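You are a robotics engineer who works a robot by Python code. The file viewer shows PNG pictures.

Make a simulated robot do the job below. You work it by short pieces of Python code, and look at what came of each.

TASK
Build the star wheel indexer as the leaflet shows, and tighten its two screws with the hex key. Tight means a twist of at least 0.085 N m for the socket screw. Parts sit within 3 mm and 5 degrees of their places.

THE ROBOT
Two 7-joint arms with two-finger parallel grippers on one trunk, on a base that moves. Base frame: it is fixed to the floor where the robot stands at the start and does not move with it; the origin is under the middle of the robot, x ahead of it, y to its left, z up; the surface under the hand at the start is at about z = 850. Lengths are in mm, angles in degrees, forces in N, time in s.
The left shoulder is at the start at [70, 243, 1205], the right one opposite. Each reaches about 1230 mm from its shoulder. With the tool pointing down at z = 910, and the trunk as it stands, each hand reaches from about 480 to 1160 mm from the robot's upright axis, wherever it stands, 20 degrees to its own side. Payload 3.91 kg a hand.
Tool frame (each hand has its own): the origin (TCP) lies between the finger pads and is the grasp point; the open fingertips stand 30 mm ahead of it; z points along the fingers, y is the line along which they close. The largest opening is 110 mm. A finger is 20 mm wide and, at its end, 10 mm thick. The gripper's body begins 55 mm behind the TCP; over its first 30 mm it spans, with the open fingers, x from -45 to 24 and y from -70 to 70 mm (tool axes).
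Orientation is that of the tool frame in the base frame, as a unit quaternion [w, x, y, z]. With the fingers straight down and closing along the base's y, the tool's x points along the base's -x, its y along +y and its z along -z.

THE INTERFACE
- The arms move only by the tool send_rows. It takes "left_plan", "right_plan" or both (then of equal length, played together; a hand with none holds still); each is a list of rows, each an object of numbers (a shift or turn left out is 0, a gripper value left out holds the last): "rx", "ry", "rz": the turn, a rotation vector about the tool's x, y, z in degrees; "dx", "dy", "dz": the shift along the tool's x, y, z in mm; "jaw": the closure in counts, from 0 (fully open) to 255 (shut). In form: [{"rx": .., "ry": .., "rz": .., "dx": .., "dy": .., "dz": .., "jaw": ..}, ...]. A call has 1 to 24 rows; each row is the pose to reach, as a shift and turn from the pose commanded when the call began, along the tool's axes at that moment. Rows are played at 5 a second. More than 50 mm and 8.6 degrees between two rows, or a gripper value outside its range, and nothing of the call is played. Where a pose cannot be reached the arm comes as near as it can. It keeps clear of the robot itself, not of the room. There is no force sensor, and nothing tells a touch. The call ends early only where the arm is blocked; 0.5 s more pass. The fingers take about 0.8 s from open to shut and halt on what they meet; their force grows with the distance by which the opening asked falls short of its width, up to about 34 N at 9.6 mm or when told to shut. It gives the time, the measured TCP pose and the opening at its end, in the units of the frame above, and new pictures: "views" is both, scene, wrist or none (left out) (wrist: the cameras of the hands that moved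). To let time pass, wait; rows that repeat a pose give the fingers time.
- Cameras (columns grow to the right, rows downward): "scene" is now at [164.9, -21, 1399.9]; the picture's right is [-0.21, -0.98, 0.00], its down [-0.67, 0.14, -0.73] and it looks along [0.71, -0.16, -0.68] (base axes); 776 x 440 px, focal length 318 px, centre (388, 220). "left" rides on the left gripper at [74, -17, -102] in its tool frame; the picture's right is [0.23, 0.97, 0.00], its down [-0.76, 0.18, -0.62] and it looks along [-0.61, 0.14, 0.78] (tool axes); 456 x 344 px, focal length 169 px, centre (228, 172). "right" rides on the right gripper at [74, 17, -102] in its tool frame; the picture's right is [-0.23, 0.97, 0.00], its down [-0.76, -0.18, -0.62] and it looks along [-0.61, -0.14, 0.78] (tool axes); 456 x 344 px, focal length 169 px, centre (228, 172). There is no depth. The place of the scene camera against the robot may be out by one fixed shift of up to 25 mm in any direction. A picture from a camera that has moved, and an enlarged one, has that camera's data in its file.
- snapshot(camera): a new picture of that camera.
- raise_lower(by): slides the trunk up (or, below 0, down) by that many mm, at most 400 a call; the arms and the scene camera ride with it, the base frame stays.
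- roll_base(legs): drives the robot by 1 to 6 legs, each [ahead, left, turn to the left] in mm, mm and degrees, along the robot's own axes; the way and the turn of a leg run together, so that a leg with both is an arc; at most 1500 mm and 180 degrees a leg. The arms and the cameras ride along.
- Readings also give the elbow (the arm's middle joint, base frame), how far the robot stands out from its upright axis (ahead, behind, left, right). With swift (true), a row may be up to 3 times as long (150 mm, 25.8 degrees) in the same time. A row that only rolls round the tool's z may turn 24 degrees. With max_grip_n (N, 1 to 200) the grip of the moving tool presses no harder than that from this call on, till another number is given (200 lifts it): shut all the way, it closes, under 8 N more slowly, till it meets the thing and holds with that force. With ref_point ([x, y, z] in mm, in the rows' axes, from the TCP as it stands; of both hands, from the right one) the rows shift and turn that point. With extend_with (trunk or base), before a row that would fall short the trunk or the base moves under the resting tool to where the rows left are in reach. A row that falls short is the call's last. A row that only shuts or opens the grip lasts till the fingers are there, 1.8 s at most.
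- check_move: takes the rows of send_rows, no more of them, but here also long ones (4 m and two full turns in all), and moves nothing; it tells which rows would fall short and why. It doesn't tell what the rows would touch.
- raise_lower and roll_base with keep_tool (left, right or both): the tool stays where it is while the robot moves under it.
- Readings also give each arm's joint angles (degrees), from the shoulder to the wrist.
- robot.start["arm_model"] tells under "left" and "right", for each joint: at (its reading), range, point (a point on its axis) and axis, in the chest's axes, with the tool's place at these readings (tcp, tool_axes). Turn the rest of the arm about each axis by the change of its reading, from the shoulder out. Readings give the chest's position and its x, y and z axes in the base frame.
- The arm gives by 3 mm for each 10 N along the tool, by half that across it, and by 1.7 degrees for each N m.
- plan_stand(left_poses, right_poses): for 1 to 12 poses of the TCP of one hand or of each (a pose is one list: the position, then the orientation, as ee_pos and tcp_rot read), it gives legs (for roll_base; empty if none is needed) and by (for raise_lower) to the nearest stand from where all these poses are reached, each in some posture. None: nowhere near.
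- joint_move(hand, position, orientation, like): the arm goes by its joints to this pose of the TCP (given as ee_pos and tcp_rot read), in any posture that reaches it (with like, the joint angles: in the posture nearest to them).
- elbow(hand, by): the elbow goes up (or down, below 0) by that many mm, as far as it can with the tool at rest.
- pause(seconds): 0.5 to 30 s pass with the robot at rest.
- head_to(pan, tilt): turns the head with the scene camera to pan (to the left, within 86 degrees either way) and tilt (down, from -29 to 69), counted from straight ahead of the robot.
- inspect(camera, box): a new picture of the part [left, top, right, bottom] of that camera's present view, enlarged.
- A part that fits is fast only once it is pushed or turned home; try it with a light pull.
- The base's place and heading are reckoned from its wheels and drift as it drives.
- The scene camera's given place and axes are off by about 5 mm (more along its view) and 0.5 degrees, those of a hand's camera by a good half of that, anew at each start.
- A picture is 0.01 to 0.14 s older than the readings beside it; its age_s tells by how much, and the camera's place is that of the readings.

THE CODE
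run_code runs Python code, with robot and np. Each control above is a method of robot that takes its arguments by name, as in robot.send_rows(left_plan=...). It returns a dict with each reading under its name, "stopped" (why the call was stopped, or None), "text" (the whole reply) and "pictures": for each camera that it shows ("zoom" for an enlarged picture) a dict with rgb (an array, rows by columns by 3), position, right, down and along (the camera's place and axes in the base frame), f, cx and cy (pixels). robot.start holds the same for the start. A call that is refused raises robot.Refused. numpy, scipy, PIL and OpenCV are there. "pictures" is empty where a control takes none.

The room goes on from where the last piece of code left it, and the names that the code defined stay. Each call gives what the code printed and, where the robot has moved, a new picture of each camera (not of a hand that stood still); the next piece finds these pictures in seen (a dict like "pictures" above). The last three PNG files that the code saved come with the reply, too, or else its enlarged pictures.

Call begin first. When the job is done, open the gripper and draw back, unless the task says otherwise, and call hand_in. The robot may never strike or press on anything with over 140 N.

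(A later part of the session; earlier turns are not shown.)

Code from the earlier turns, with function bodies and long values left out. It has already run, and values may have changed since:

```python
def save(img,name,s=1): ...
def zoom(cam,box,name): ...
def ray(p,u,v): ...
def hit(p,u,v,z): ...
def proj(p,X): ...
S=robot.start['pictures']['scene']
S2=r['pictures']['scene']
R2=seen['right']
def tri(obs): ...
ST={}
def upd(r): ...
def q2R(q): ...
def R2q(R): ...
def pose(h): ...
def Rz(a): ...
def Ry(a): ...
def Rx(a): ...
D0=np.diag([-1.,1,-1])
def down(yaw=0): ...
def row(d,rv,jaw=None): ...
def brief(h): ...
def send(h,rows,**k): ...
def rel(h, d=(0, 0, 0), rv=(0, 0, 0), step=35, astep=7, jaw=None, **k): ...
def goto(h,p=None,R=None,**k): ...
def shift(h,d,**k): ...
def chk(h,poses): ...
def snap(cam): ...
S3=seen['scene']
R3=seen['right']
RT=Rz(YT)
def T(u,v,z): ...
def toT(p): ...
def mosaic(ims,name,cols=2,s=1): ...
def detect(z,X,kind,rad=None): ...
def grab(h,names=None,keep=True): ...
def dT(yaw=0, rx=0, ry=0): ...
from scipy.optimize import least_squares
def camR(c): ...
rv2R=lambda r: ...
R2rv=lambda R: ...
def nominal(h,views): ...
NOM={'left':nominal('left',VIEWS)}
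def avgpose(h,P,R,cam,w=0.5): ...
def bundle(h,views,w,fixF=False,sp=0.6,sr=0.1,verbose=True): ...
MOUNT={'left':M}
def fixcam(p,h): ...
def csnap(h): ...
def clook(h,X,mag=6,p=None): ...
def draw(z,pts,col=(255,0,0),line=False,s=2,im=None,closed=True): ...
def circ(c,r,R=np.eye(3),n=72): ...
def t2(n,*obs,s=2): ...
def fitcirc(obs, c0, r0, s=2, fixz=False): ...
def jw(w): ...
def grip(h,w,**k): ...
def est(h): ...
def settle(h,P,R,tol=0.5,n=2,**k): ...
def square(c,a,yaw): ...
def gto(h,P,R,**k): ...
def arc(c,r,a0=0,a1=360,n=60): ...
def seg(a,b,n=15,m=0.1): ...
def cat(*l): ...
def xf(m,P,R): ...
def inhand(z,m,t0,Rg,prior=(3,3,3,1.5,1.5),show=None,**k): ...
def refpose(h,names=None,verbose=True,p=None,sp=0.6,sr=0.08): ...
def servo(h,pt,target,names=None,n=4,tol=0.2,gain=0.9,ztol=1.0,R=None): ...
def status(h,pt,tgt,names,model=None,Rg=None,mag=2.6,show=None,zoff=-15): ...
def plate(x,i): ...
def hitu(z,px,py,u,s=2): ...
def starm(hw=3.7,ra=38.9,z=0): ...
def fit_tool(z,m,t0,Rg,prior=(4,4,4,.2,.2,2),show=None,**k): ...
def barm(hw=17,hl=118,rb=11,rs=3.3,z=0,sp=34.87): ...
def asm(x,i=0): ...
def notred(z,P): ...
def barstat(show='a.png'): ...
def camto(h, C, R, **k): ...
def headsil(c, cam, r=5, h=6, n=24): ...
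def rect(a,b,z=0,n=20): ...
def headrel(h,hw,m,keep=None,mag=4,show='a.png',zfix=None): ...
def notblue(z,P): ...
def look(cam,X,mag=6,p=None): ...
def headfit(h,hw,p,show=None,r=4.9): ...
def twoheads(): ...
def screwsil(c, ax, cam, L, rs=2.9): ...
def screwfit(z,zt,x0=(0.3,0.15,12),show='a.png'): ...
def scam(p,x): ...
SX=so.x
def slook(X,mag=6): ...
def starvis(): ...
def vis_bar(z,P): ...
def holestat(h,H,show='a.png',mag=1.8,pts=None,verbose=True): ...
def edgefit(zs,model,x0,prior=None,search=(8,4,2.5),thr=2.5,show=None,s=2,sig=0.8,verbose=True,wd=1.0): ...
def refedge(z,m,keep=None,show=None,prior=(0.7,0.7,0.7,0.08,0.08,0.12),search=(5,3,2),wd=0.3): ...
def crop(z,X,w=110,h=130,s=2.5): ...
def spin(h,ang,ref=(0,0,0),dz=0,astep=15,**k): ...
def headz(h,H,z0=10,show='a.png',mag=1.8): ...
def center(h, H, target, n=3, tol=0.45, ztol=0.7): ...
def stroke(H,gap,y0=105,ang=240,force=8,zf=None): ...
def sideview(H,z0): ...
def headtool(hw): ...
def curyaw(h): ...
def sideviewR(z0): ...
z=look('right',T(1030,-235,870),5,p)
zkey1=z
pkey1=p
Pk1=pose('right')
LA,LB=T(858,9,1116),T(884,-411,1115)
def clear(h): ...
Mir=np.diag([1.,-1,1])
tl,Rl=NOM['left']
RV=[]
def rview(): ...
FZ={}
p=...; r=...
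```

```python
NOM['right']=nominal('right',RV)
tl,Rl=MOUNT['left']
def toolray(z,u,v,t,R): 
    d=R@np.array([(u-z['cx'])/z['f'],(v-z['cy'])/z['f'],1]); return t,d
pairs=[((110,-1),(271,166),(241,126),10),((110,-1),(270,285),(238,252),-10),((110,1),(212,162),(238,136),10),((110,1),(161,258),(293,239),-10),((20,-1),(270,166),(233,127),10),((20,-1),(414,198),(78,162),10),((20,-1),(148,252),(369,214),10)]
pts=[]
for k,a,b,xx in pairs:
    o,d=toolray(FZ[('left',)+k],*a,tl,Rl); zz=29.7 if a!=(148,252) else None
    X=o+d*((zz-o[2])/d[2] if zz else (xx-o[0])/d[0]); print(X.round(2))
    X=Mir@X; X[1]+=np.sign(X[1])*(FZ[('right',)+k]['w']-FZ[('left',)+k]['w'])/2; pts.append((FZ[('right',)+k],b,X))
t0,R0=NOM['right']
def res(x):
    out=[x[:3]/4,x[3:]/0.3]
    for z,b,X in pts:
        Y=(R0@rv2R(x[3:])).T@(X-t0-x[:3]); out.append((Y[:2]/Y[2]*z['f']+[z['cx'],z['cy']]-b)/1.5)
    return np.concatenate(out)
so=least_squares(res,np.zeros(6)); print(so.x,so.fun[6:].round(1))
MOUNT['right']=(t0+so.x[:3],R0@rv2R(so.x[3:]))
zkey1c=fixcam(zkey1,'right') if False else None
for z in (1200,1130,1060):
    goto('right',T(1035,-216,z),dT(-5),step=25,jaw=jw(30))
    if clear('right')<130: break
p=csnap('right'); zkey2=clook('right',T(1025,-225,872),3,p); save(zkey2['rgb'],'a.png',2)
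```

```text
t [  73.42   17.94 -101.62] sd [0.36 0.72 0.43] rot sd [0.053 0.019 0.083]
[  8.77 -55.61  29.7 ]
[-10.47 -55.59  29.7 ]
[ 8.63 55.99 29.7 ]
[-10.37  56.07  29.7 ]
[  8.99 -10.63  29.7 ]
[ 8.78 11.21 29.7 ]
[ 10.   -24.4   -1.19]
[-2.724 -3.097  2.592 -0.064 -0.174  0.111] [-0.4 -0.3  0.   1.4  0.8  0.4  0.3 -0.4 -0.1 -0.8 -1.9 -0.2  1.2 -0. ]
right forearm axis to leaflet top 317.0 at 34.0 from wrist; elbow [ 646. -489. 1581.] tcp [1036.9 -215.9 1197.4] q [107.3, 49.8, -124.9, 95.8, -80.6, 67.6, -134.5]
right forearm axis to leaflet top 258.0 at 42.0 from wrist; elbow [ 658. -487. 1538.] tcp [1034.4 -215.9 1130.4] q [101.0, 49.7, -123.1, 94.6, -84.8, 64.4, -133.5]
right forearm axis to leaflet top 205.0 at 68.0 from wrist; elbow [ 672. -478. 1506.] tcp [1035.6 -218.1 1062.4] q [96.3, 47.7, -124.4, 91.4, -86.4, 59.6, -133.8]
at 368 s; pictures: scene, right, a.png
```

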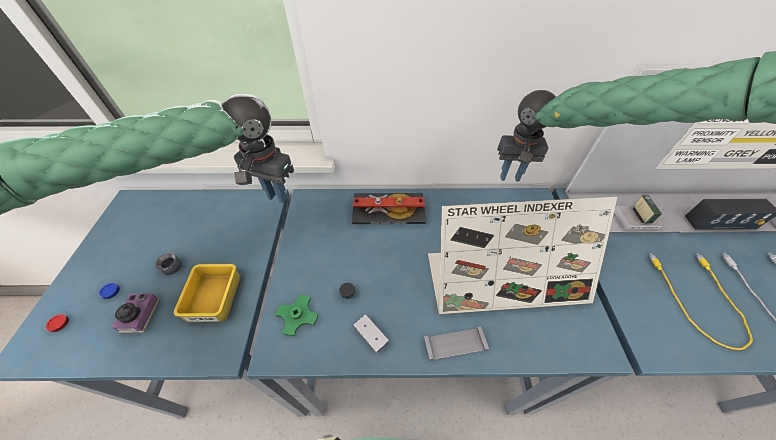

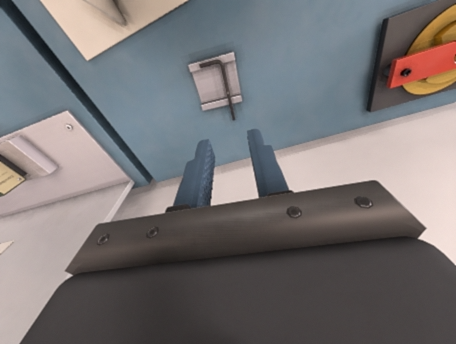

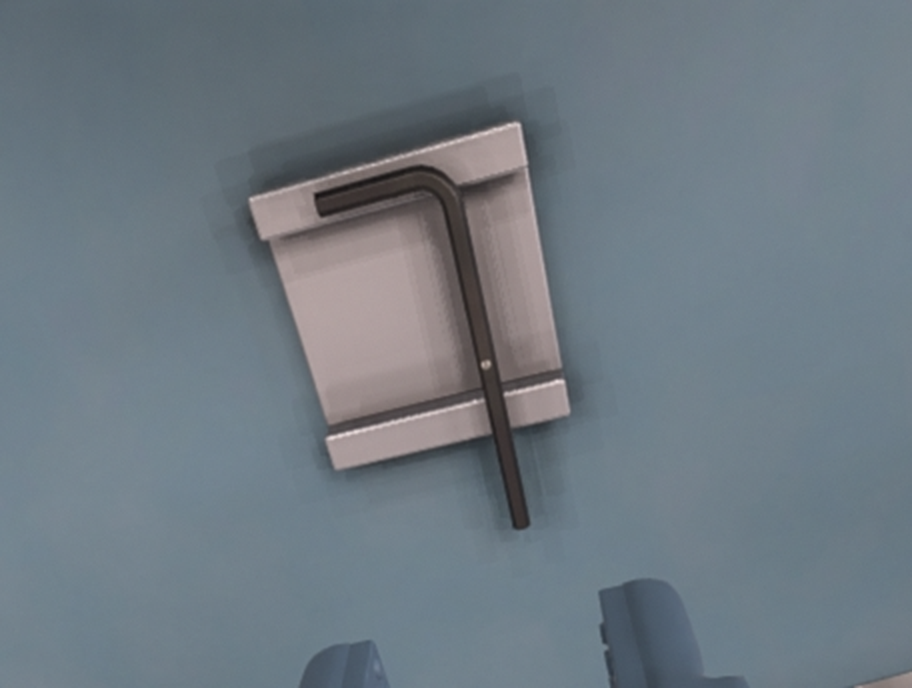

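```python
goto('right',T(1055,-270,980),dT(10),step=25); clear('right')
p=csnap('right'); zkey3=clook('right',T(1025,-225,872),2.5,p)
goto('right',T(1035,-216,935),dT(-5),step=15); clear('right')
p=csnap('right'); zkey4=clook('right',T(1025,-225,872),2.2,p)
save(zkey3['rgb'],'a.png',2); save(zkey4['rgb'],'b.png',2)
```

```text
right forearm axis to leaflet top 151.0 at 110.0 from wrist; elbow [ 680. -468. 1461.] tcp [1053.9 -270.   980.2] q [88.7, 46.5, -123.9, 81.5, -85.7, 55.0, -156.3]
right forearm axis to leaflet top 117.0 at 127.0 from wrist; elbow [ 702. -440. 1437.] tcp [1036.6 -216.2  934.5] q [85.8, 42.9, -124.7, 82.9, -89.3, 52.2, -134.4]
at 370 s; pictures: scene, right, a.png, b.png
```

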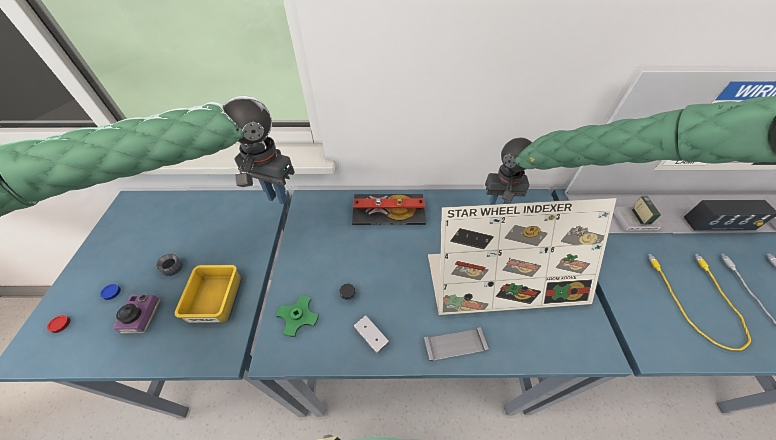

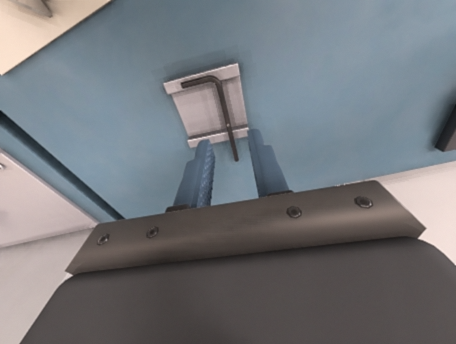

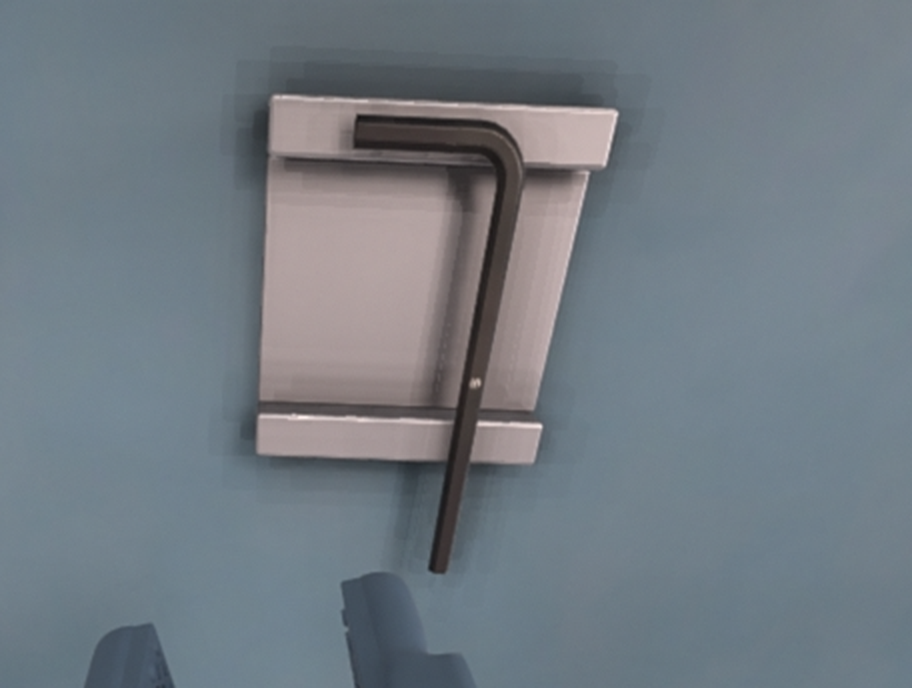

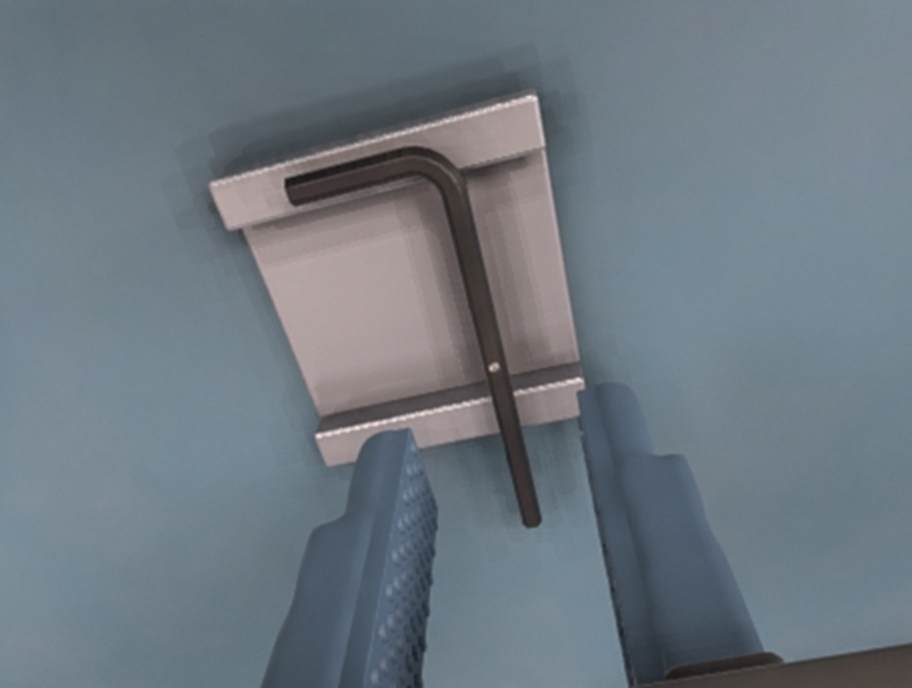

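```python
kdot=t2('dot',(zkey2,486,364),(zkey3,475,383),(zkey4,494,367))
ktip=t2('tip',(zkey2,521,526),(zkey3,438,571),(zkey4,532,523))
ksh=t2('short',(zkey2,317,205),(zkey3,355,131),(zkey4,289,192))
r1=t2('r1',(zkey2,249,199),(zkey3,271,96),(zkey4,209,185))
r2=t2('r2',(zkey2,520,122),(zkey3,619,110),(zkey4,537,95))
r4=t2('r4',(zkey2,336,470),(zkey3,257,455),(zkey4,328,467))
r5=t2('r5',(zkey2,325,437),(zkey3,258,416),(zkey4,315,435))
r6=t2('r6',(zkey2,565,380),(zkey3,543,424),(zkey4,583,380))
f1=t2('floor',(zkey2,329,425),(zkey3,259,401),(zkey4,321,417))
f2=t2('floor',(zkey2,562,369),(zkey3,533,411),(zkey4,579,361))
print(np.degrees(np.arctan2(*toT(ktip-kdot)[[1,0]])))
def keyaxis(L=95,Sx=33,rb=8,n=24):
    # own frame: long arm along +x from the corner (axis crossing) at 0 to L; short arm along -y
    return cat(seg((rb,0,0),(L,0,0),n,0.02),seg((0,-rb,0),(0,-Sx,0),8,0.05),arc((rb,-rb,0),rb,90,180,6))
def keysil(P,R,cam,L=95,Sx=33,rb=8,r=2.75,part=None):
    m=xf(keyaxis(L,Sx,rb) if part is None else part,P,R); n=np.cross(m[1],m[0]-cam); n/=np.linalg.norm(n,axis=1)[:,None]
    return np.concatenate([m[0]+r*n,m[0]-r*n]),np.concatenate([m[1],m[1]])
zs=[zkey2,zkey3,zkey4]
c0=toT(ktip)-[95,-8.3,0]
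xkey=edgefit(zs,lambda x,i: keysil(T(*x[:3]),RT@Rz(x[3]),zs[i]['position'],92,30,x[4],x[5]),[*c0,-5,8,2.75],search=(10,6,3,2),show='a.png'); print(xkey)
KP,KR=T(*xkey[:3]),RT@Rz(xkey[3]); print(KR.T@(ktip-KP),KR.T@(ksh-KP),KR.T@(kdot-KP),[ (KR.T@(a-KP)).round(1) for a in (r1,r2,r4,r5,r6,f1)])
```

```text
dot [1033.7 -219.2  869.4] [0.14, 0.14, 0.09]
tip [1080.  -223.4  867.4] [0.18, 0.23, 0.22]
short [ 986.3 -247.4  867.4] [0.25, 0.37, 0.17]
r1 [ 980.2 -263.6  864. ] [0.31, 0.22, 0.1]
r2 [ 986.3 -194.9  863.6] [0.18, 0.22, 0.05]
r4 [1048.4 -269.8  864.5] [0.21, 0.14, 0.12]
r5 [1039.2 -269.1  863.8] [0.4, 0.4, 0.17]
r6 [1045.5 -200.4  864. ] [0.15, 0.17, 0.1]
floor [1038.2 -268.7  855.7] [0.2, 0.07, 0.13]
floor [1044.9 -200.4  854.3] [0.16, 0.08, 0.13]
-5.277312224493553
edgefit n 186 med|r| 0.19 inl 0.89
[ 984.306 -214.327  867.006   -5.386    5.802    2.629]
[96.123 -0.095  0.381] [  5.137 -32.779   0.415] [49.602 -0.183  2.426] [array([  0.5, -49.5,  -3. ]), array([ 0.1, 19.5, -3.4]), array([ 69. , -49.2,  -2.5]), array([ 59.8, -49.4,  -3.2]), array([59.6, 19.6, -3. ]), array([ 58.8, -49. , -11.3])]
at 370 s; pictures: a.png
```

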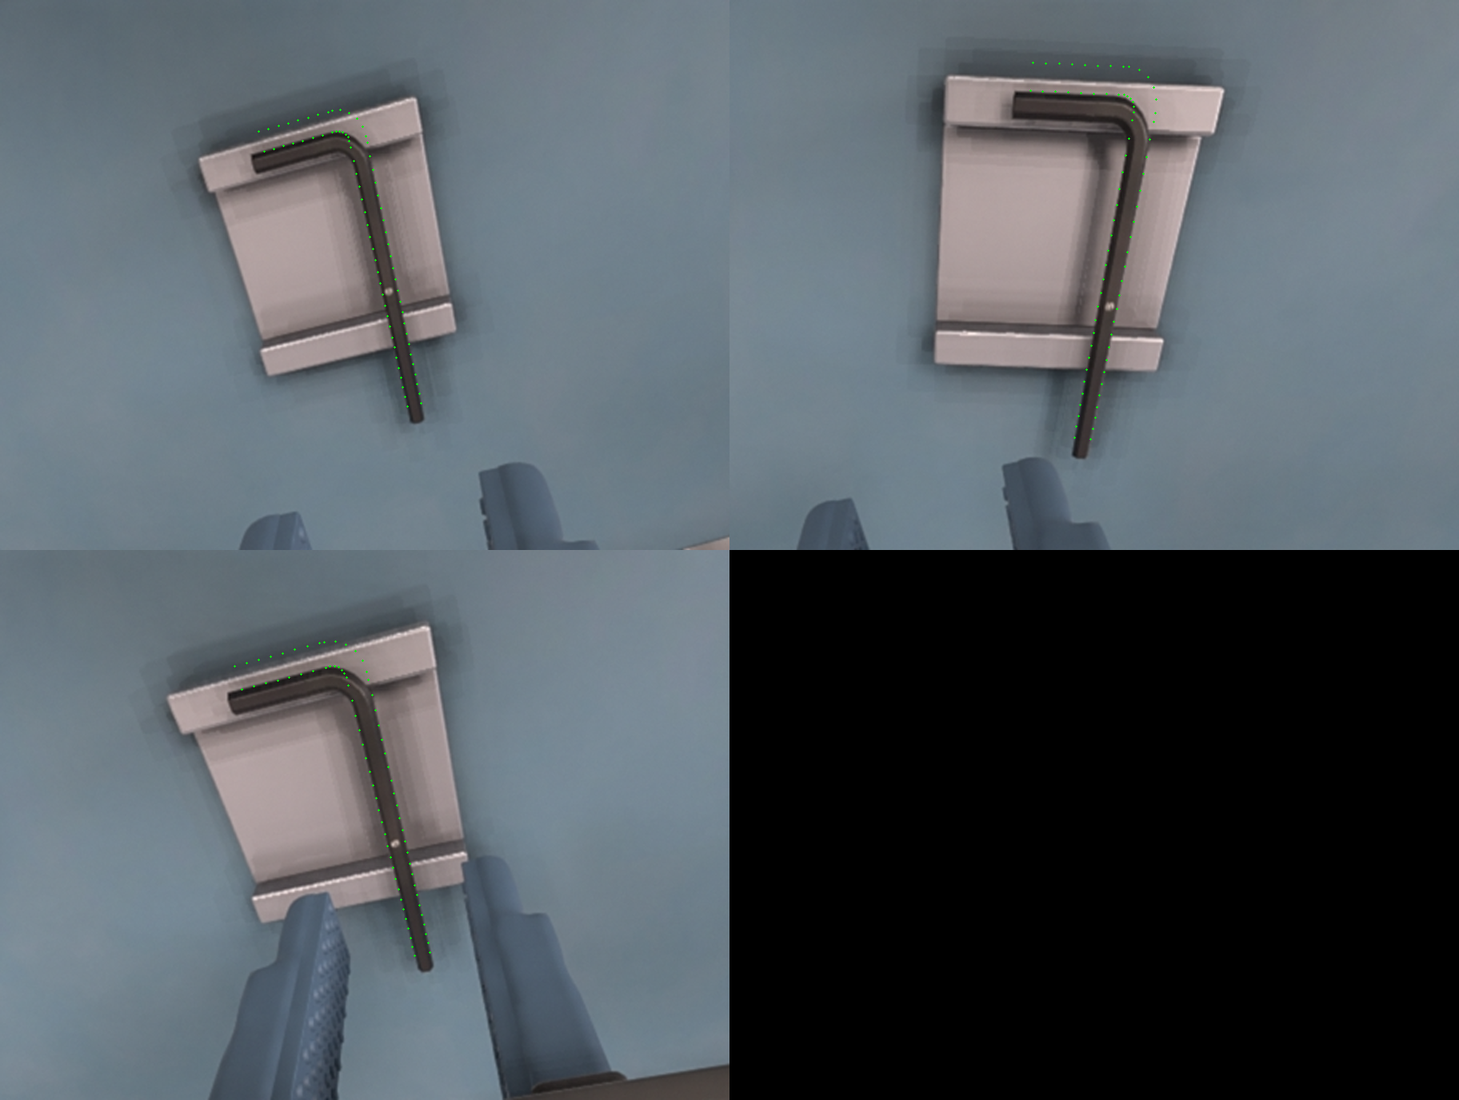

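```python
KP=KP+KR@[5.1,0,0]
xkey=edgefit(zs,lambda x,i: keysil(T(*x[:3]),RT@Rz(x[3]),zs[i]['position'],88,30,x[4],x[5]),[*toT(KP),xkey[3],7,2.7],search=(4,3,2)); print(xkey)
KP,KR=T(*xkey[:3]),RT@Rz(xkey[3]); KYAW=xkey[3]; KP0,KR0=KP.copy(),KR.copy()
G=KP+KR@[78,0,0]
gto('right',G+[0,0,50],dT(KYAW),step=12); clear('right')
def keytool(h,t0,Rg,prior=(2,2,2,.2,.2,1),mag=2.2,show='a.png',keep=True,search=(6,3,2),look_at=(40,-8,0)):
    p=csnap(h); z=clook(h,p['P']+p['R']@(np.array(t0)+Rg@np.array(look_at)),mag,p)
    m0=keysil(z['P']+z['R']@t0,z['R']@Rg,z['position'],88,30,xkey[4],xkey[5]); k=notblue(z,m0[0]) if keep else np.ones(len(m0[0]),bool)
    def model(x,i):
        m=keysil(z['P']+z['R']@x[:3],z['R']@rv2R(x[3:])@Rg,z['position'],88,30,xkey[4],xkey[5]); return m[0][k],m[1][k]
    x=edgefit([z],model,[*t0,0,0,0],prior,show=show,search=search); print('corner in tool',x.round(2)); return x,z
P,R=est('right'); x,z=keytool('right',R.T@(KP-P),D0.T,prior=(2,2,.5,.1,.1,1))
```

```text
edgefit n 227 med|r| 0.18 inl 0.96
[ 989.496 -214.855  866.928   -5.346    8.245    2.635]
at [1068.33 -221.25  916.7 ] err [ 1.17  0.88 -0.23] rot [ 0.1  -0.13  0.06] w 30.5
right forearm axis to leaflet top 120.0 at 161.0 from wrist; elbow [ 715. -422. 1419.] tcp [1068.  -221.2  916.1] q [83.4, 40.2, -123.6, 75.9, -85.8, 51.4, -138.9]
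edgefit n 76 med|r| 0.16 inl 1.0
corner in tool [78.77 -0.24 49.49 -0.   -0.    0.06]
at 372 s; pictures: scene, right, a.png
```

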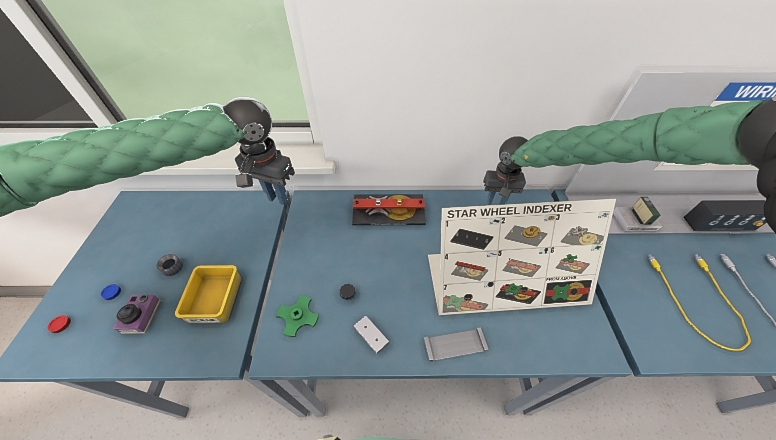

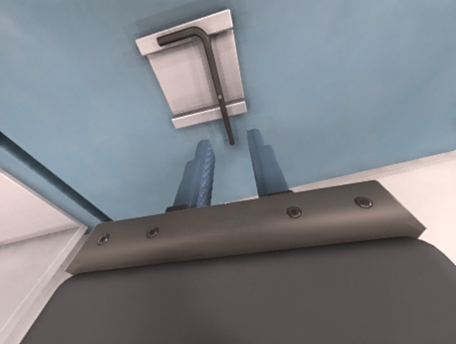

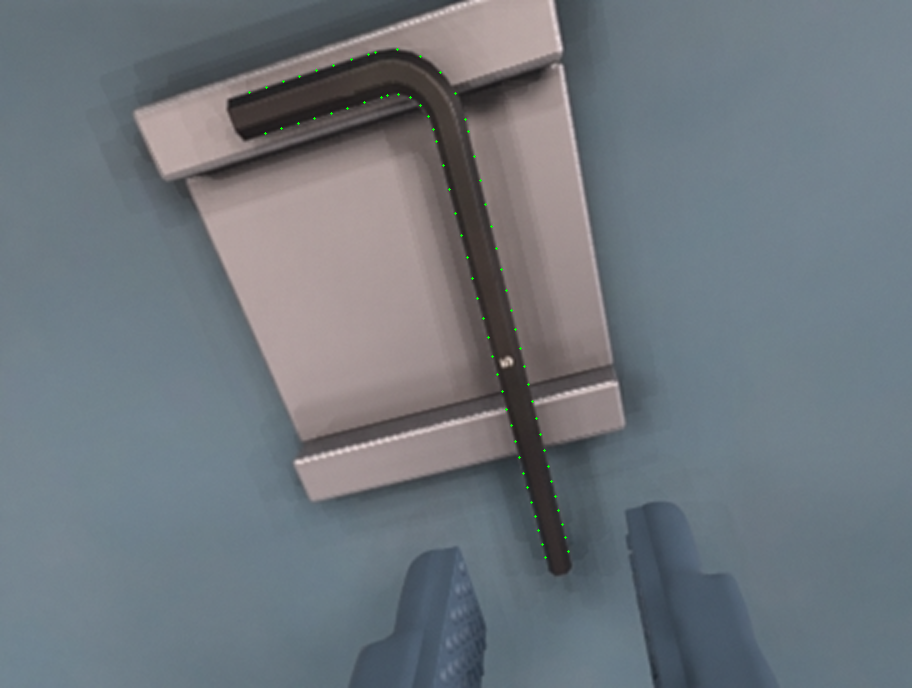

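```python
rel('right',(0.3,0,25),step=7); clear('right')
P,R=est('right'); x,z=keytool('right',R.T@(KP-P),D0.T,prior=(2,2,.5,.1,.1,1),mag=1.8)
PICK=(P.copy(),R.copy(),x.copy())
if abs(x[1])<1.2:
    grip('right',12); grip('right',7.5); grip('right',0,max_grip_n=30); print(ST['right_width'])
    rel('right',(0,0,-20),step=5); clear('right'); print(ST['right_width'])
    xk2,z=keytool('right',x[:3],D0.T,prior=(2,1,1,10,2,2),mag=1.8,search=(10,5,3))
```

```text
right forearm axis to leaflet top 102.0 at 169.0 from wrist; elbow [ 716. -416. 1402.] tcp [1066.2 -222.2  889.1] q [81.1, 39.3, -123.3, 73.9, -86.1, 50.0, -139.4]
edgefit n 76 med|r| 0.13 inl 1.0
corner in tool [76.41  1.35 22.2  -0.    0.    0.05]
at 373 s; pictures: scene, right, a.png
```

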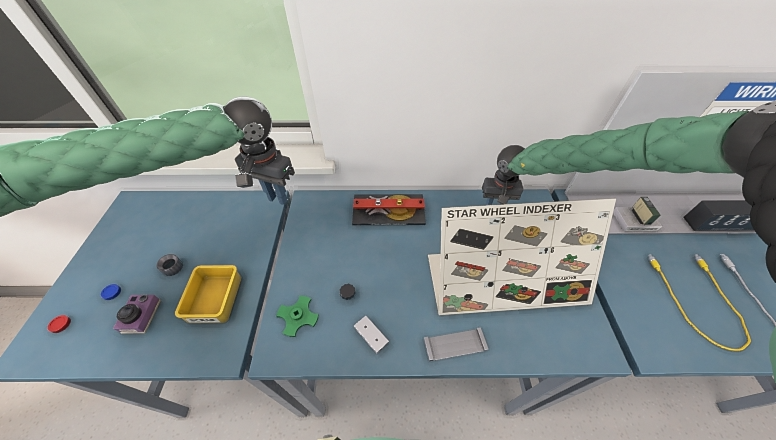

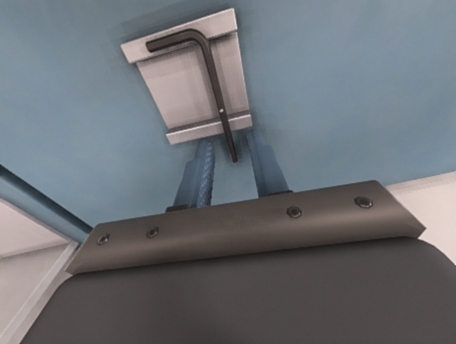

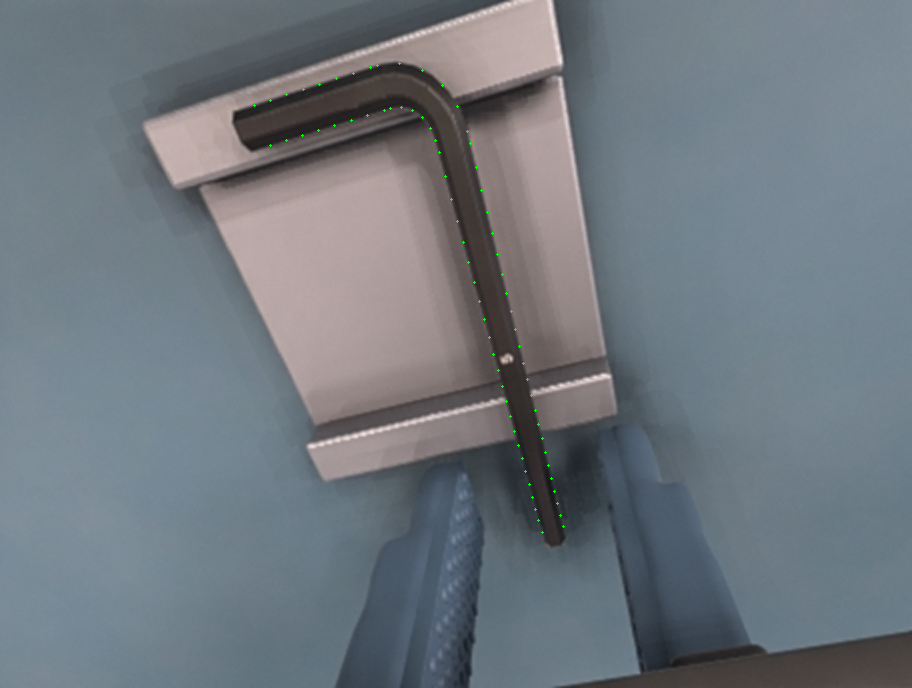

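```python
rel('right',(-1.0,0.8,-0.6))
P,R=est('right'); x,z=keytool('right',R.T@(KP-P),D0.T,prior=(2,2,.5,.1,.1,1),mag=1.8)
PICK=(P.copy(),R.copy(),x.copy())
if abs(x[1])<1.0:
    grip('right',12); grip('right',7.5); grip('right',0,max_grip_n=30); print(ST['right_width'])
    rel('right',(0,0,-20),step=5); clear('right'); print(ST['right_width'])
    xk2,z=keytool('right',x[:3],D0.T,prior=(2,1,1,10,2,2),mag=1.8,search=(10,5,3))
```

```text
edgefit n 76 med|r| 0.17 inl 1.0
corner in tool [77.15 -0.55 24.67  0.    0.    0.04]
4.3
right forearm axis to leaflet top 117.0 at 161.0 from wrist; elbow [ 713. -418. 1413.] tcp [1069.1 -220.2  911.5] q [82.7, 40.1, -122.9, 75.6, -86.1, 51.6, -139.0]
4.3
edgefit n 61 med|r| 0.12 inl 1.0
corner in tool [77.65  0.9  24.4  -1.3  -0.82  0.4 ]
at 378 s; pictures: scene, right, a.png
```

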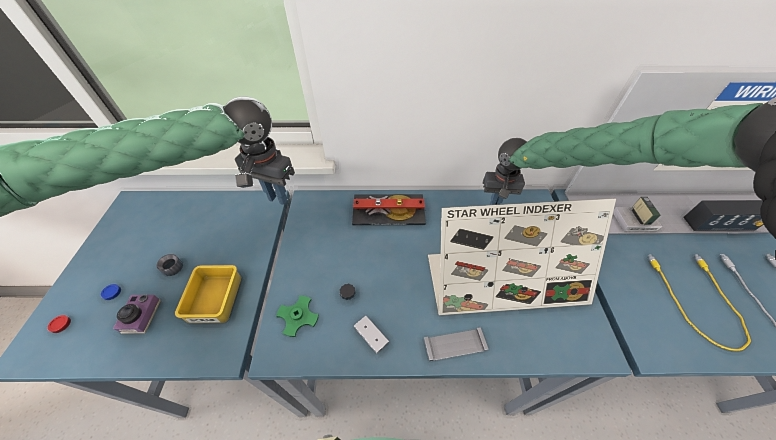

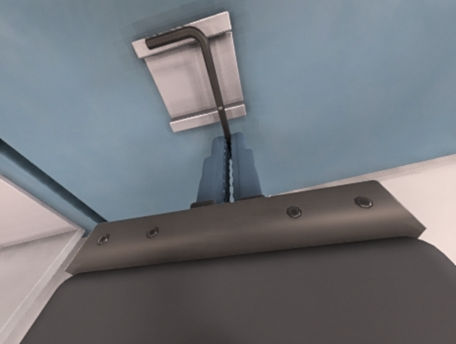

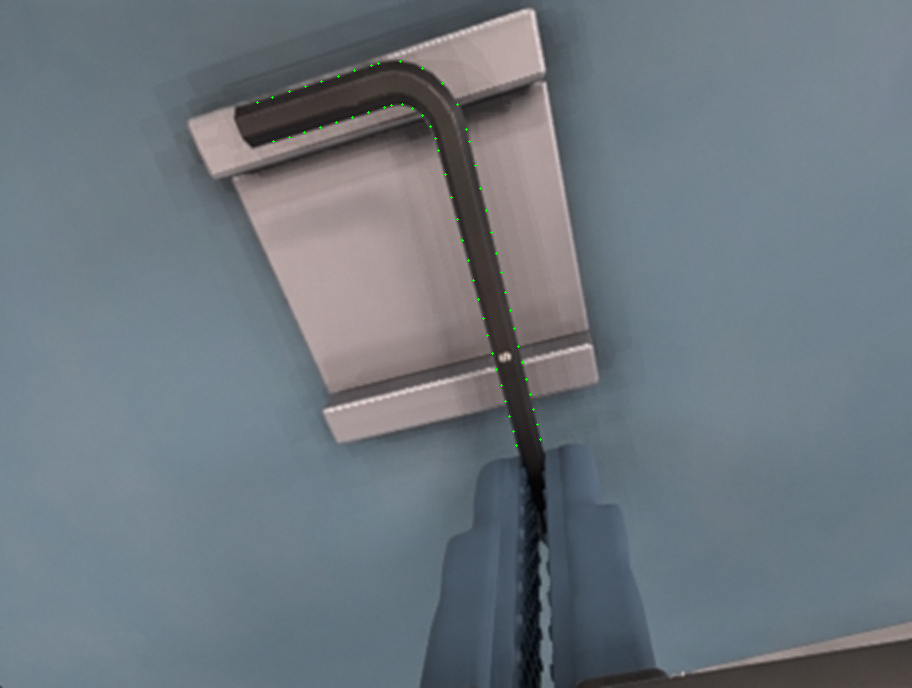

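```python
for z in (980,1080,1180,1280):
    goto('right',T(1060,-221,z),dT(KYAW),step=20); clear('right')
RH=RT@Rx(90)@Rz(-90)@D0
print((RT.T@RH).round(2))
KC=T(760,150,1290)
PH=KC-RH@np.array([77.5,0.5,24.5])
chk('right',[(T(850,-150,1290),dT(-60)),(T(780,-50,1260),dT(-90,rx=45)),(PH,RH)])
chk('left',[(T(800,350,1380),dT(0)),(KC+[0,0,80],dT(0)),(KC+[0,0,12],dT(0))])
```

```text
right forearm axis to leaflet top 157.0 at 119.0 from wrist; elbow [ 698. -445. 1459.] tcp [1058.1 -220.6  980.5] q [88.5, 43.6, -123.4, 82.6, -86.5, 55.2, -136.6]
right forearm axis to leaflet top 229.0 at 85.0 from wrist; elbow [ 679. -469. 1507.] tcp [1059.7 -222.8 1079.7] q [95.8, 46.8, -122.3, 88.1, -85.2, 61.9, -135.3]
right forearm axis to leaflet top 311.0 at 76.0 from wrist; elbow [ 658. -482. 1558.] tcp [1059.8 -218.4 1182. ] q [103.1, 48.8, -121.0, 91.7, -81.9, 68.7, -135.7]
right forearm axis to leaflet top 392.0 at 93.0 from wrist; elbow [ 641. -492. 1593.] tcp [1063.  -223.4 1279.2] q [109.1, 50.2, -118.9, 92.6, -78.4, 75.3, -137.3]
[[-0.  1.  0.]
 [ 0.  0.  1.]
 [ 1.  0. -0.]]
every row is in reach
every row is in reach
at 384 s; pictures: scene, right
```

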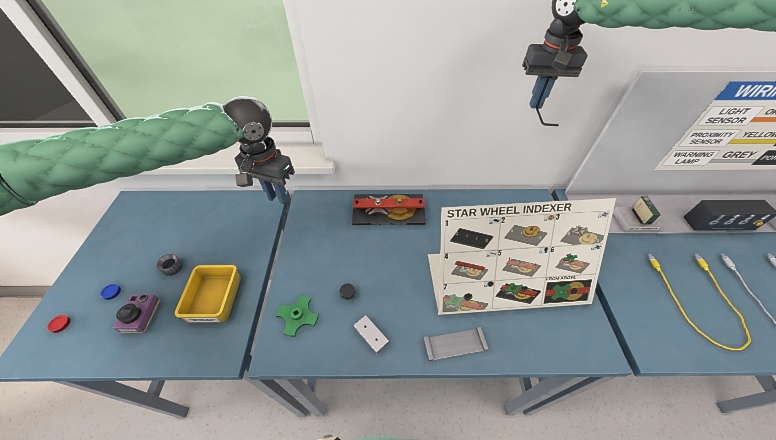

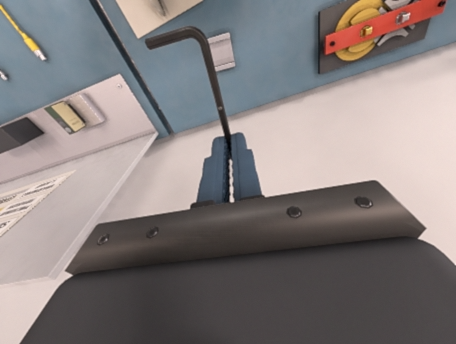

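```python
for P,R in [(T(850,-150,1290),dT(-60)),(T(780,-50,1260),dT(-90,rx=45)),(PH,RH)]:
    r=goto('right',P,R,step=25,astep=6); clear('right')
gto('right',PH,RH)
goto('left',T(820,380,1390),dT(0),step=35,jaw=jw(36))
gto('left',KC+[0,0,90],dT(0),step=25); print(brief('left'))
pl=csnap('left'); pr=csnap('right')
zl=clook('left',KC+T(-10,0,-30),3,pl); zr=clook('right',KC+T(-10,0,-30),2,pr)
save(zl['rgb'],'a.png',2); save(zr['rgb'],'b.png',2)
```

```text
right forearm axis to leaflet top 364.0 at 0.0 from wrist; elbow [ 558. -544. 1610.] tcp [ 848.3 -148.7 1289.3] q [118.0, 59.6, -123.8, 124.3, -83.9, 74.5, -60.3]
right forearm axis to leaflet top 293.0 at 0.0 from wrist; elbow [ 504. -591. 1528.] tcp [ 779.9  -50.5 1259.2] q [104.3, 69.3, -118.1, 131.4, -64.3, 38.8, -47.1]
right forearm axis to leaflet top 141.0 at 0.0 from wrist; elbow [ 545. -520. 1268.] tcp [ 760.8  125.4 1214.4] q [48.6, 55.0, -76.9, 126.2, -21.0, 21.1, -101.0]
at [ 758.14  126.35 1211.76] err [-1.36  0.85 -0.74] rot [-0.3  -0.25  0.11] w 4.3
at [ 759.81  150.18 1378.47] err [-0.19  0.18 -1.53] rot [ 0.13 -0.14 -0.28] w 36.1
left t=397.1 p=[ 774.4    8.9 1379.9] rpy=[  0.12  -0.1  -10.78] w=36.1 q=[88.9, 31.9, -77.2, 128.0, 96.2, -100.3, 96.4] el=[872.6, 490.7, 1483.9]
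at 397 s; pictures: scene, right, left, a.png, b.png
```

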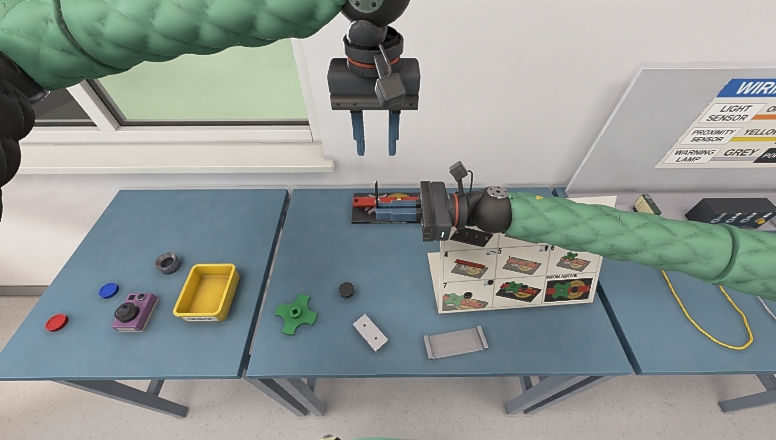

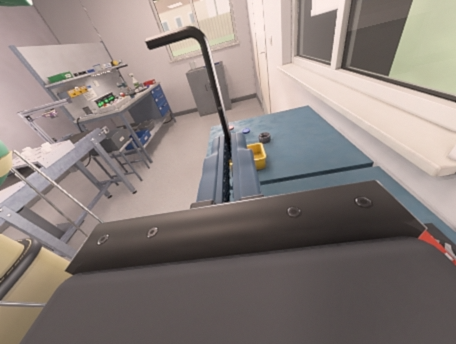

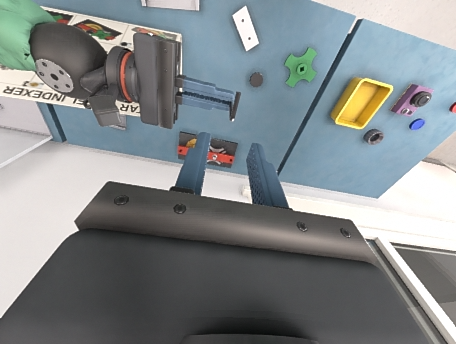

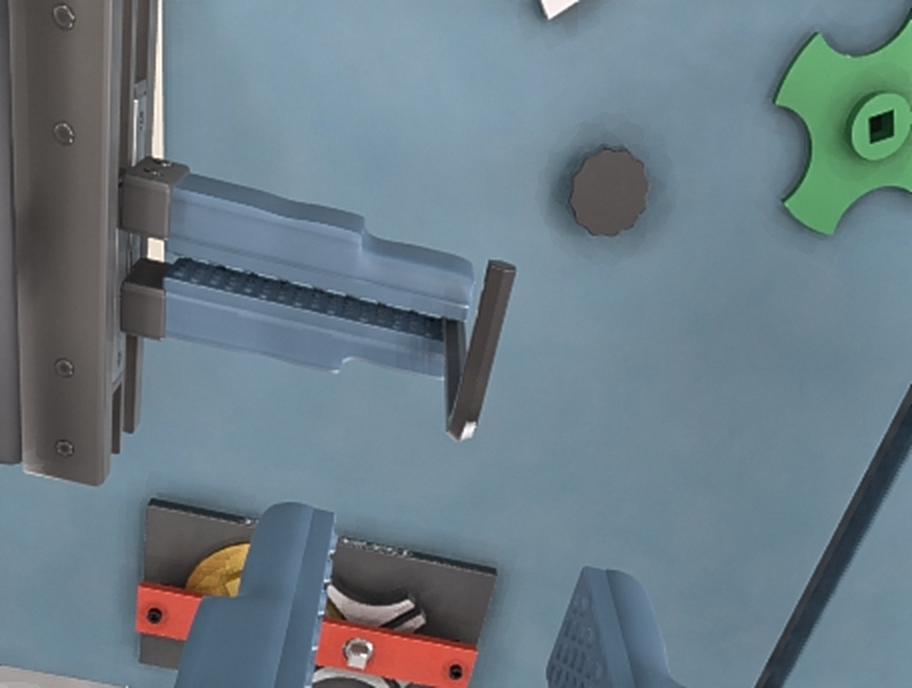

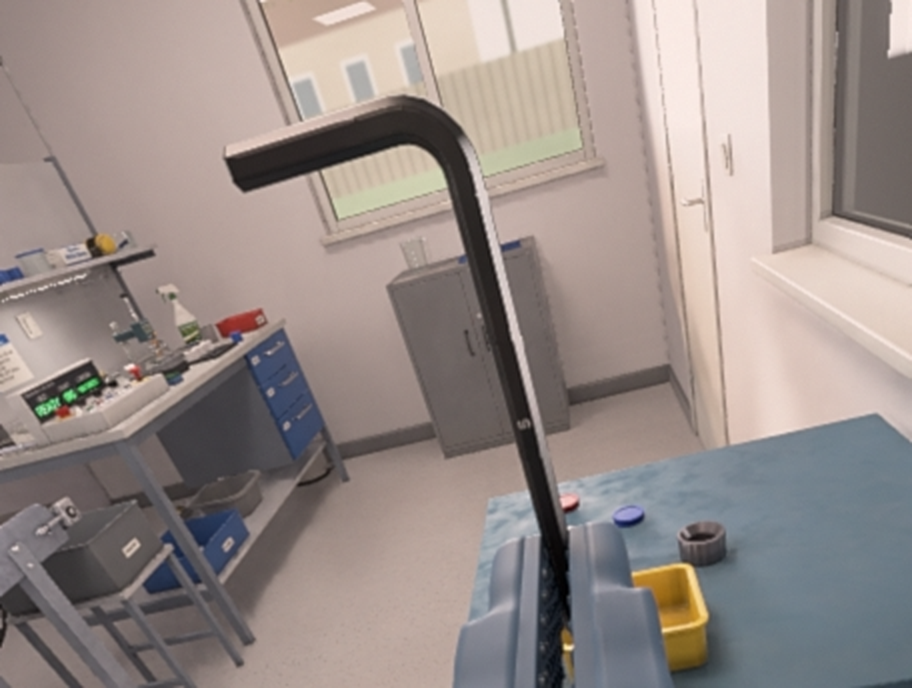

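```python
def keyworld(zs,P0,R0,prior=(2,2,2,1,1,1),show='a.png',search=(8,4,2),extra=None):
    def vis(z,P):
        ok=np.ones(len(P),bool)
        for h,(Ph,Rh) in (('left',(pl['P'],pl['R'])),('right',(pr['P'],pr['R']))):
            Pt=(P-Ph)@Rh; C=(z['position']-Ph)@Rh; w=ST[h+'_width']/2
            for s in np.linspace(0.05,1,100):
                Q=C+(Pt-C)*s
                ok&=~((abs(Q[:,0])<11.5)&(abs(Q[:,1])>w-1.0)&(abs(Q[:,1])<w+np.where(Q[:,2]>10,12,16))&(Q[:,2]<31.5)&(Q[:,2]>-55))
                ok&=~((Q[:,0]<25)&(Q[:,0]>-45)&(Q[:,2]<-54)&(Q[:,2]>-130)&(abs(Q[:,1])<72))
        return ok
    ks=[vis(z,keysil(P0,R0,z['position'],89,31,xkey[4],xkey[5])[0]) for z in zs]
    def model(x,i):
        m=keysil(P0+x[:3],R0@rv2R(x[3:]),zs[i]['position'],89,31,xkey[4],xkey[5]); return m[0][ks[i]],m[1][ks[i]]
    x=edgefit(zs,model,np.zeros(6),prior,show=show,search=search,wd=0.5)
    P,R=P0+x[:3],R0@rv2R(x[3:])
    for h,p in(('left',pl),('right',pr)):
        print(h,'corner',(p['R'].T@(P-p['P'])).round(2),'tip',(p['R'].T@(P+91*R[:,0]-p['P'])).round(2),'short dir',(p['R'].T@-R[:,1]).round(3))
    return P,R
KPw,KRw=keyworld([zl,zr],pr['P']+pr['R']@np.array([77.5,0.5,24.5]),pr['R']@D0)
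# left tool orientation that has the long arm on +z and the short arm on +x
def leftfor(KR): return np.stack([-KR[:,1],np.cross(KR[:,0],-KR[:,1]),KR[:,0]],1)
RLh=leftfor(KRw); print(toT(R2rv(RLh@dT(0).T)))
gto('left',KPw-RLh@[0,0,45],RLh,step=12)
pl=csnap('left'); pr=csnap('right')
zl=clook('left',KPw+T(-10,0,-30),3,pl); zr=clook('right',KPw+T(-10,0,-20),2,pr)
KPw,KRw=keyworld([zl,zr],KPw,KRw)
```

```text
edgefit n 107 med|r| 0.24 inl 0.91
left corner [ 2.36  2.61 89.06] tip [  2.43   1.68 180.06] short dir [ 1.    -0.001 -0.001]
right corner [77.82  0.38 26.86] tip [-13.18   0.12  26.5 ] short dir [ 0.003 -1.     0.007]
[-0.459 -0.093 -0.216]
at [ 758.48  152.27 1334.43] err [ 0.87 -1.08  0.02] rot [ 0.26  0.11 -0.15] w 36.1
edgefit n 107 med|r| 0.3 inl 0.88
left corner [ 0.63 -0.08 45.22] tip [  0.7   -0.8  136.22] short dir [ 1.    -0.001 -0.001]
right corner [77.84  0.26 28.1 ] tip [-13.16  -0.06  27.38] short dir [ 0.003 -1.     0.008]
at 399 s; pictures: scene, left, a.png
```

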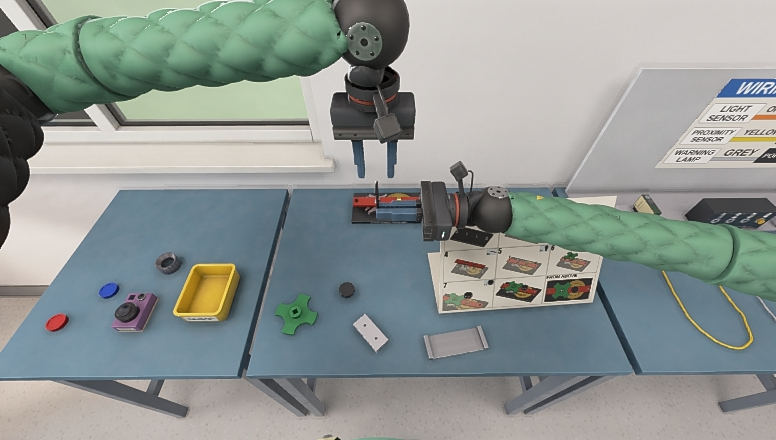

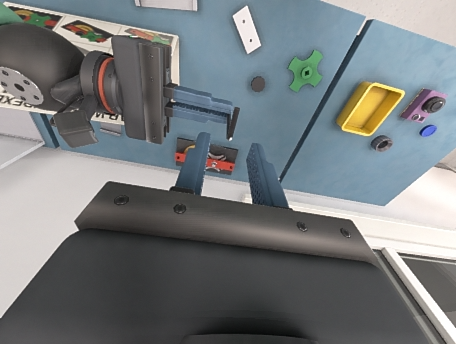

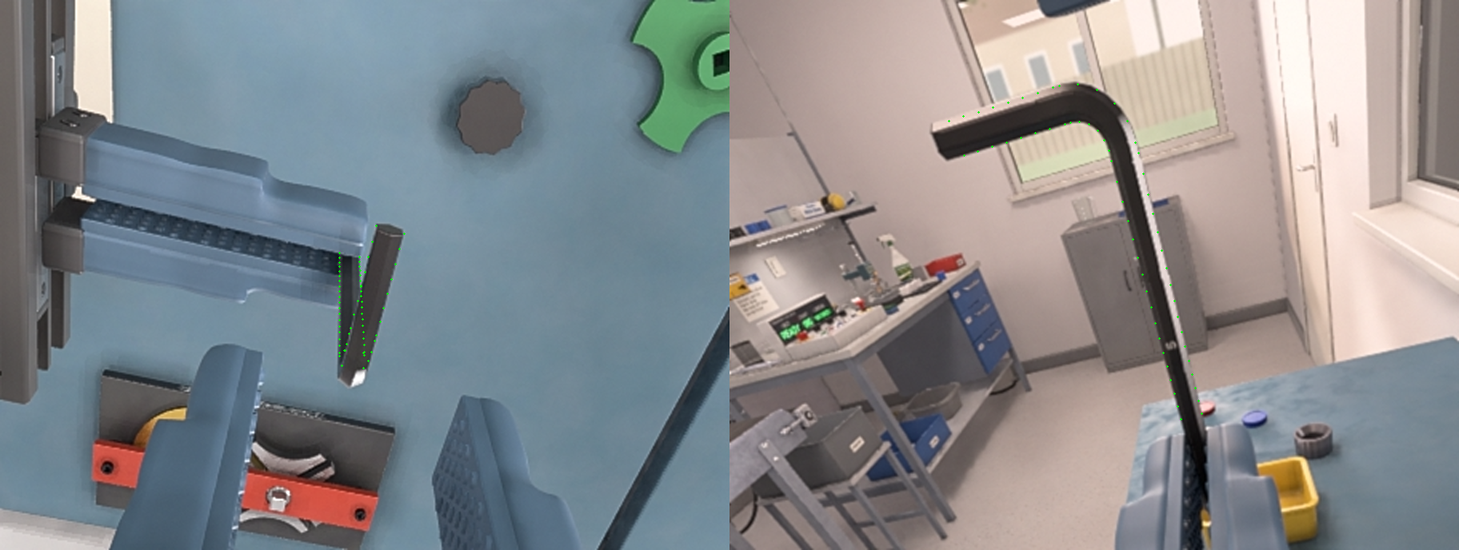

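```python
rel('left',(0.2,-0.1,40),step=8)
pl=csnap('left'); pr=csnap('right')
zl=clook('left',KPw+T(-10,0,-30),3,pl); zr=clook('right',KPw+T(-10,0,-20),2,pr)
KPw,KRw=keyworld([zl,zr],KPw,KRw)
z=slook(KPw,5); save(z['rgb'],'b.png')
```

```text
edgefit n 75 med|r| 0.25 inl 0.91
left corner [-1.67  0.25  6.03] tip [-1.34 -0.35 97.02] short dir [ 1.    -0.006 -0.004]
right corner [77.74  0.41 28.16] tip [-13.26  -0.21  27.69] short dir [ 0.007 -1.     0.002]
at 400 s; pictures: scene, left, a.png, b.png
```

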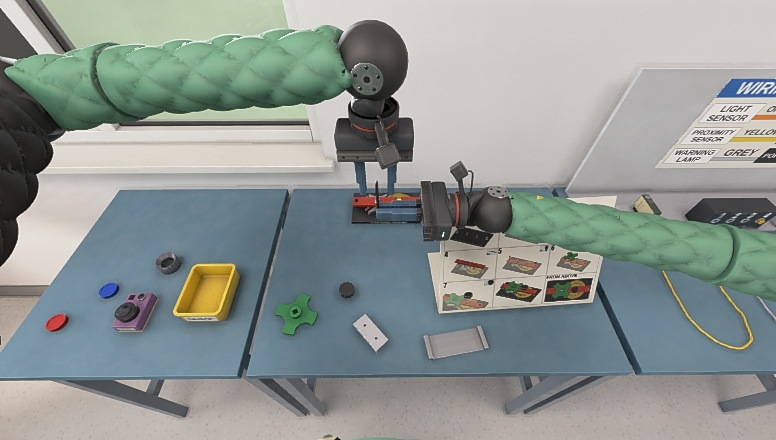

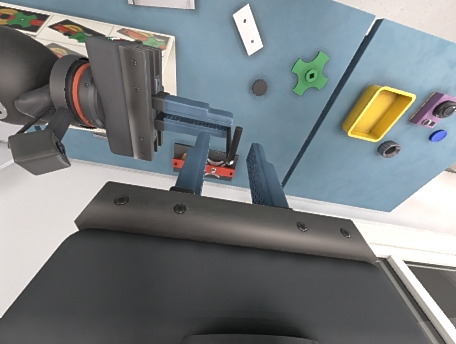

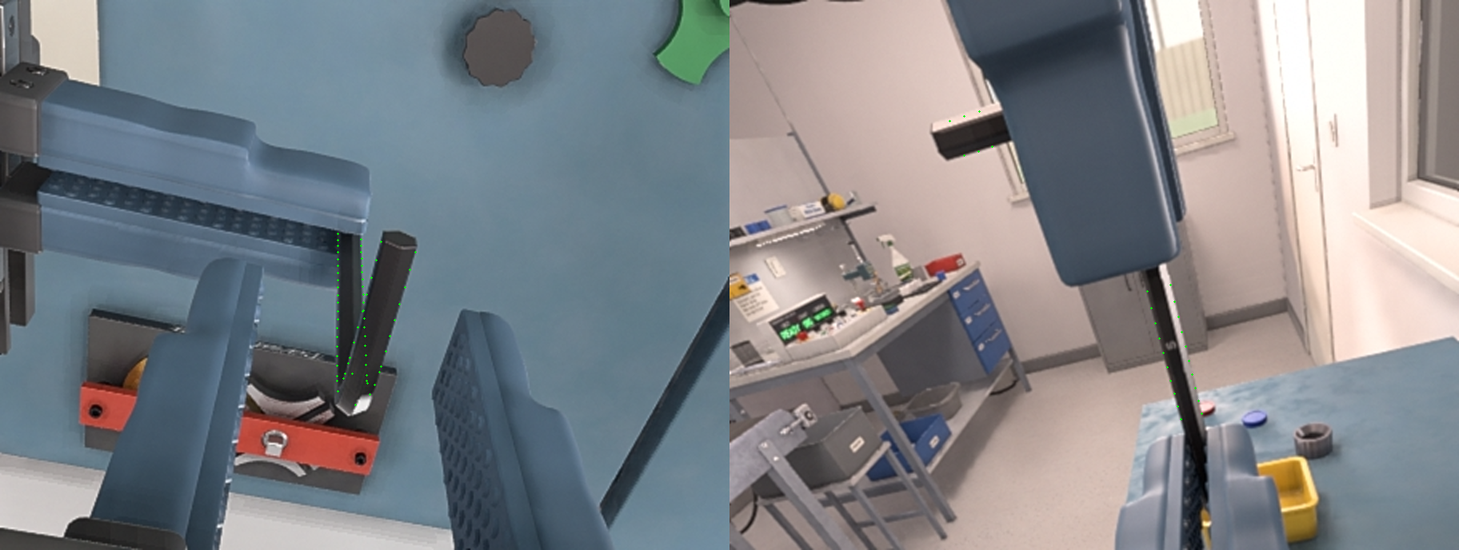

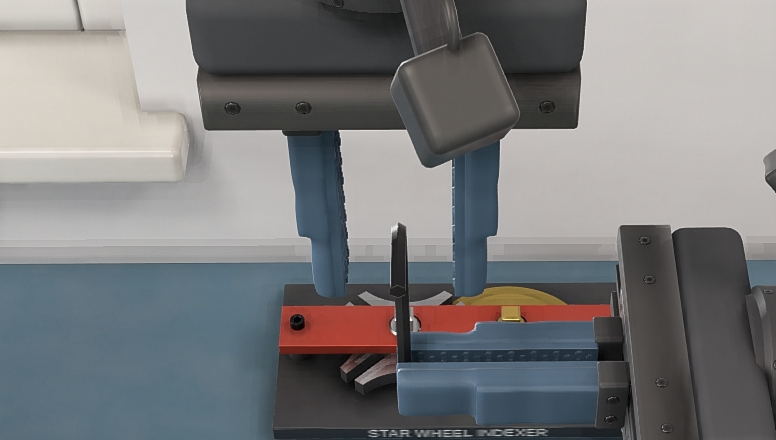

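```python
rel('left',(-0.7,0,0))
def both(mag=3):
    global pl,pr,KPw,KRw,zl,zr
    pl=csnap('left'); pr=csnap('right')
    zl=clook('left',KPw+KRw@[35,-8,0],mag,pl); zr=clook('right',KPw+KRw@[40,-8,0],2,pr)
    KPw,KRw=keyworld([zl,zr],KPw,KRw)
both()
grip('left',10); grip('left',6.5); grip('left',0,max_grip_n=30); print(ST['left_width'],ST['right_width'])
both()
HAND=dict(left=(pl['P'].copy(),pl['R'].copy()),right=(pr['P'].copy(),pr['R'].copy()),q=(ST['left_joint angles'],ST['right_joint angles']))
```

```text
edgefit n 75 med|r| 0.26 inl 0.85
left corner [-0.94  0.42  6.02] tip [-0.63  0.08 97.02] short dir [ 1.    -0.009 -0.003]
right corner [77.74  0.35 28.54] tip [-13.26  -0.27  28.29] short dir [ 0.007 -1.    -0.001]
4.5 4.3
edgefit n 51 med|r| 0.17 inl 0.86
left corner [-0.66  0.36  6.25] tip [-0.06 -0.01 97.25] short dir [ 1.    -0.    -0.007]
right corner [76.94  0.41 28.66] tip [-14.05  -0.3   27.61] short dir [ 0.008 -1.     0.012]
at 405 s; pictures: scene, right, left, a.png
```

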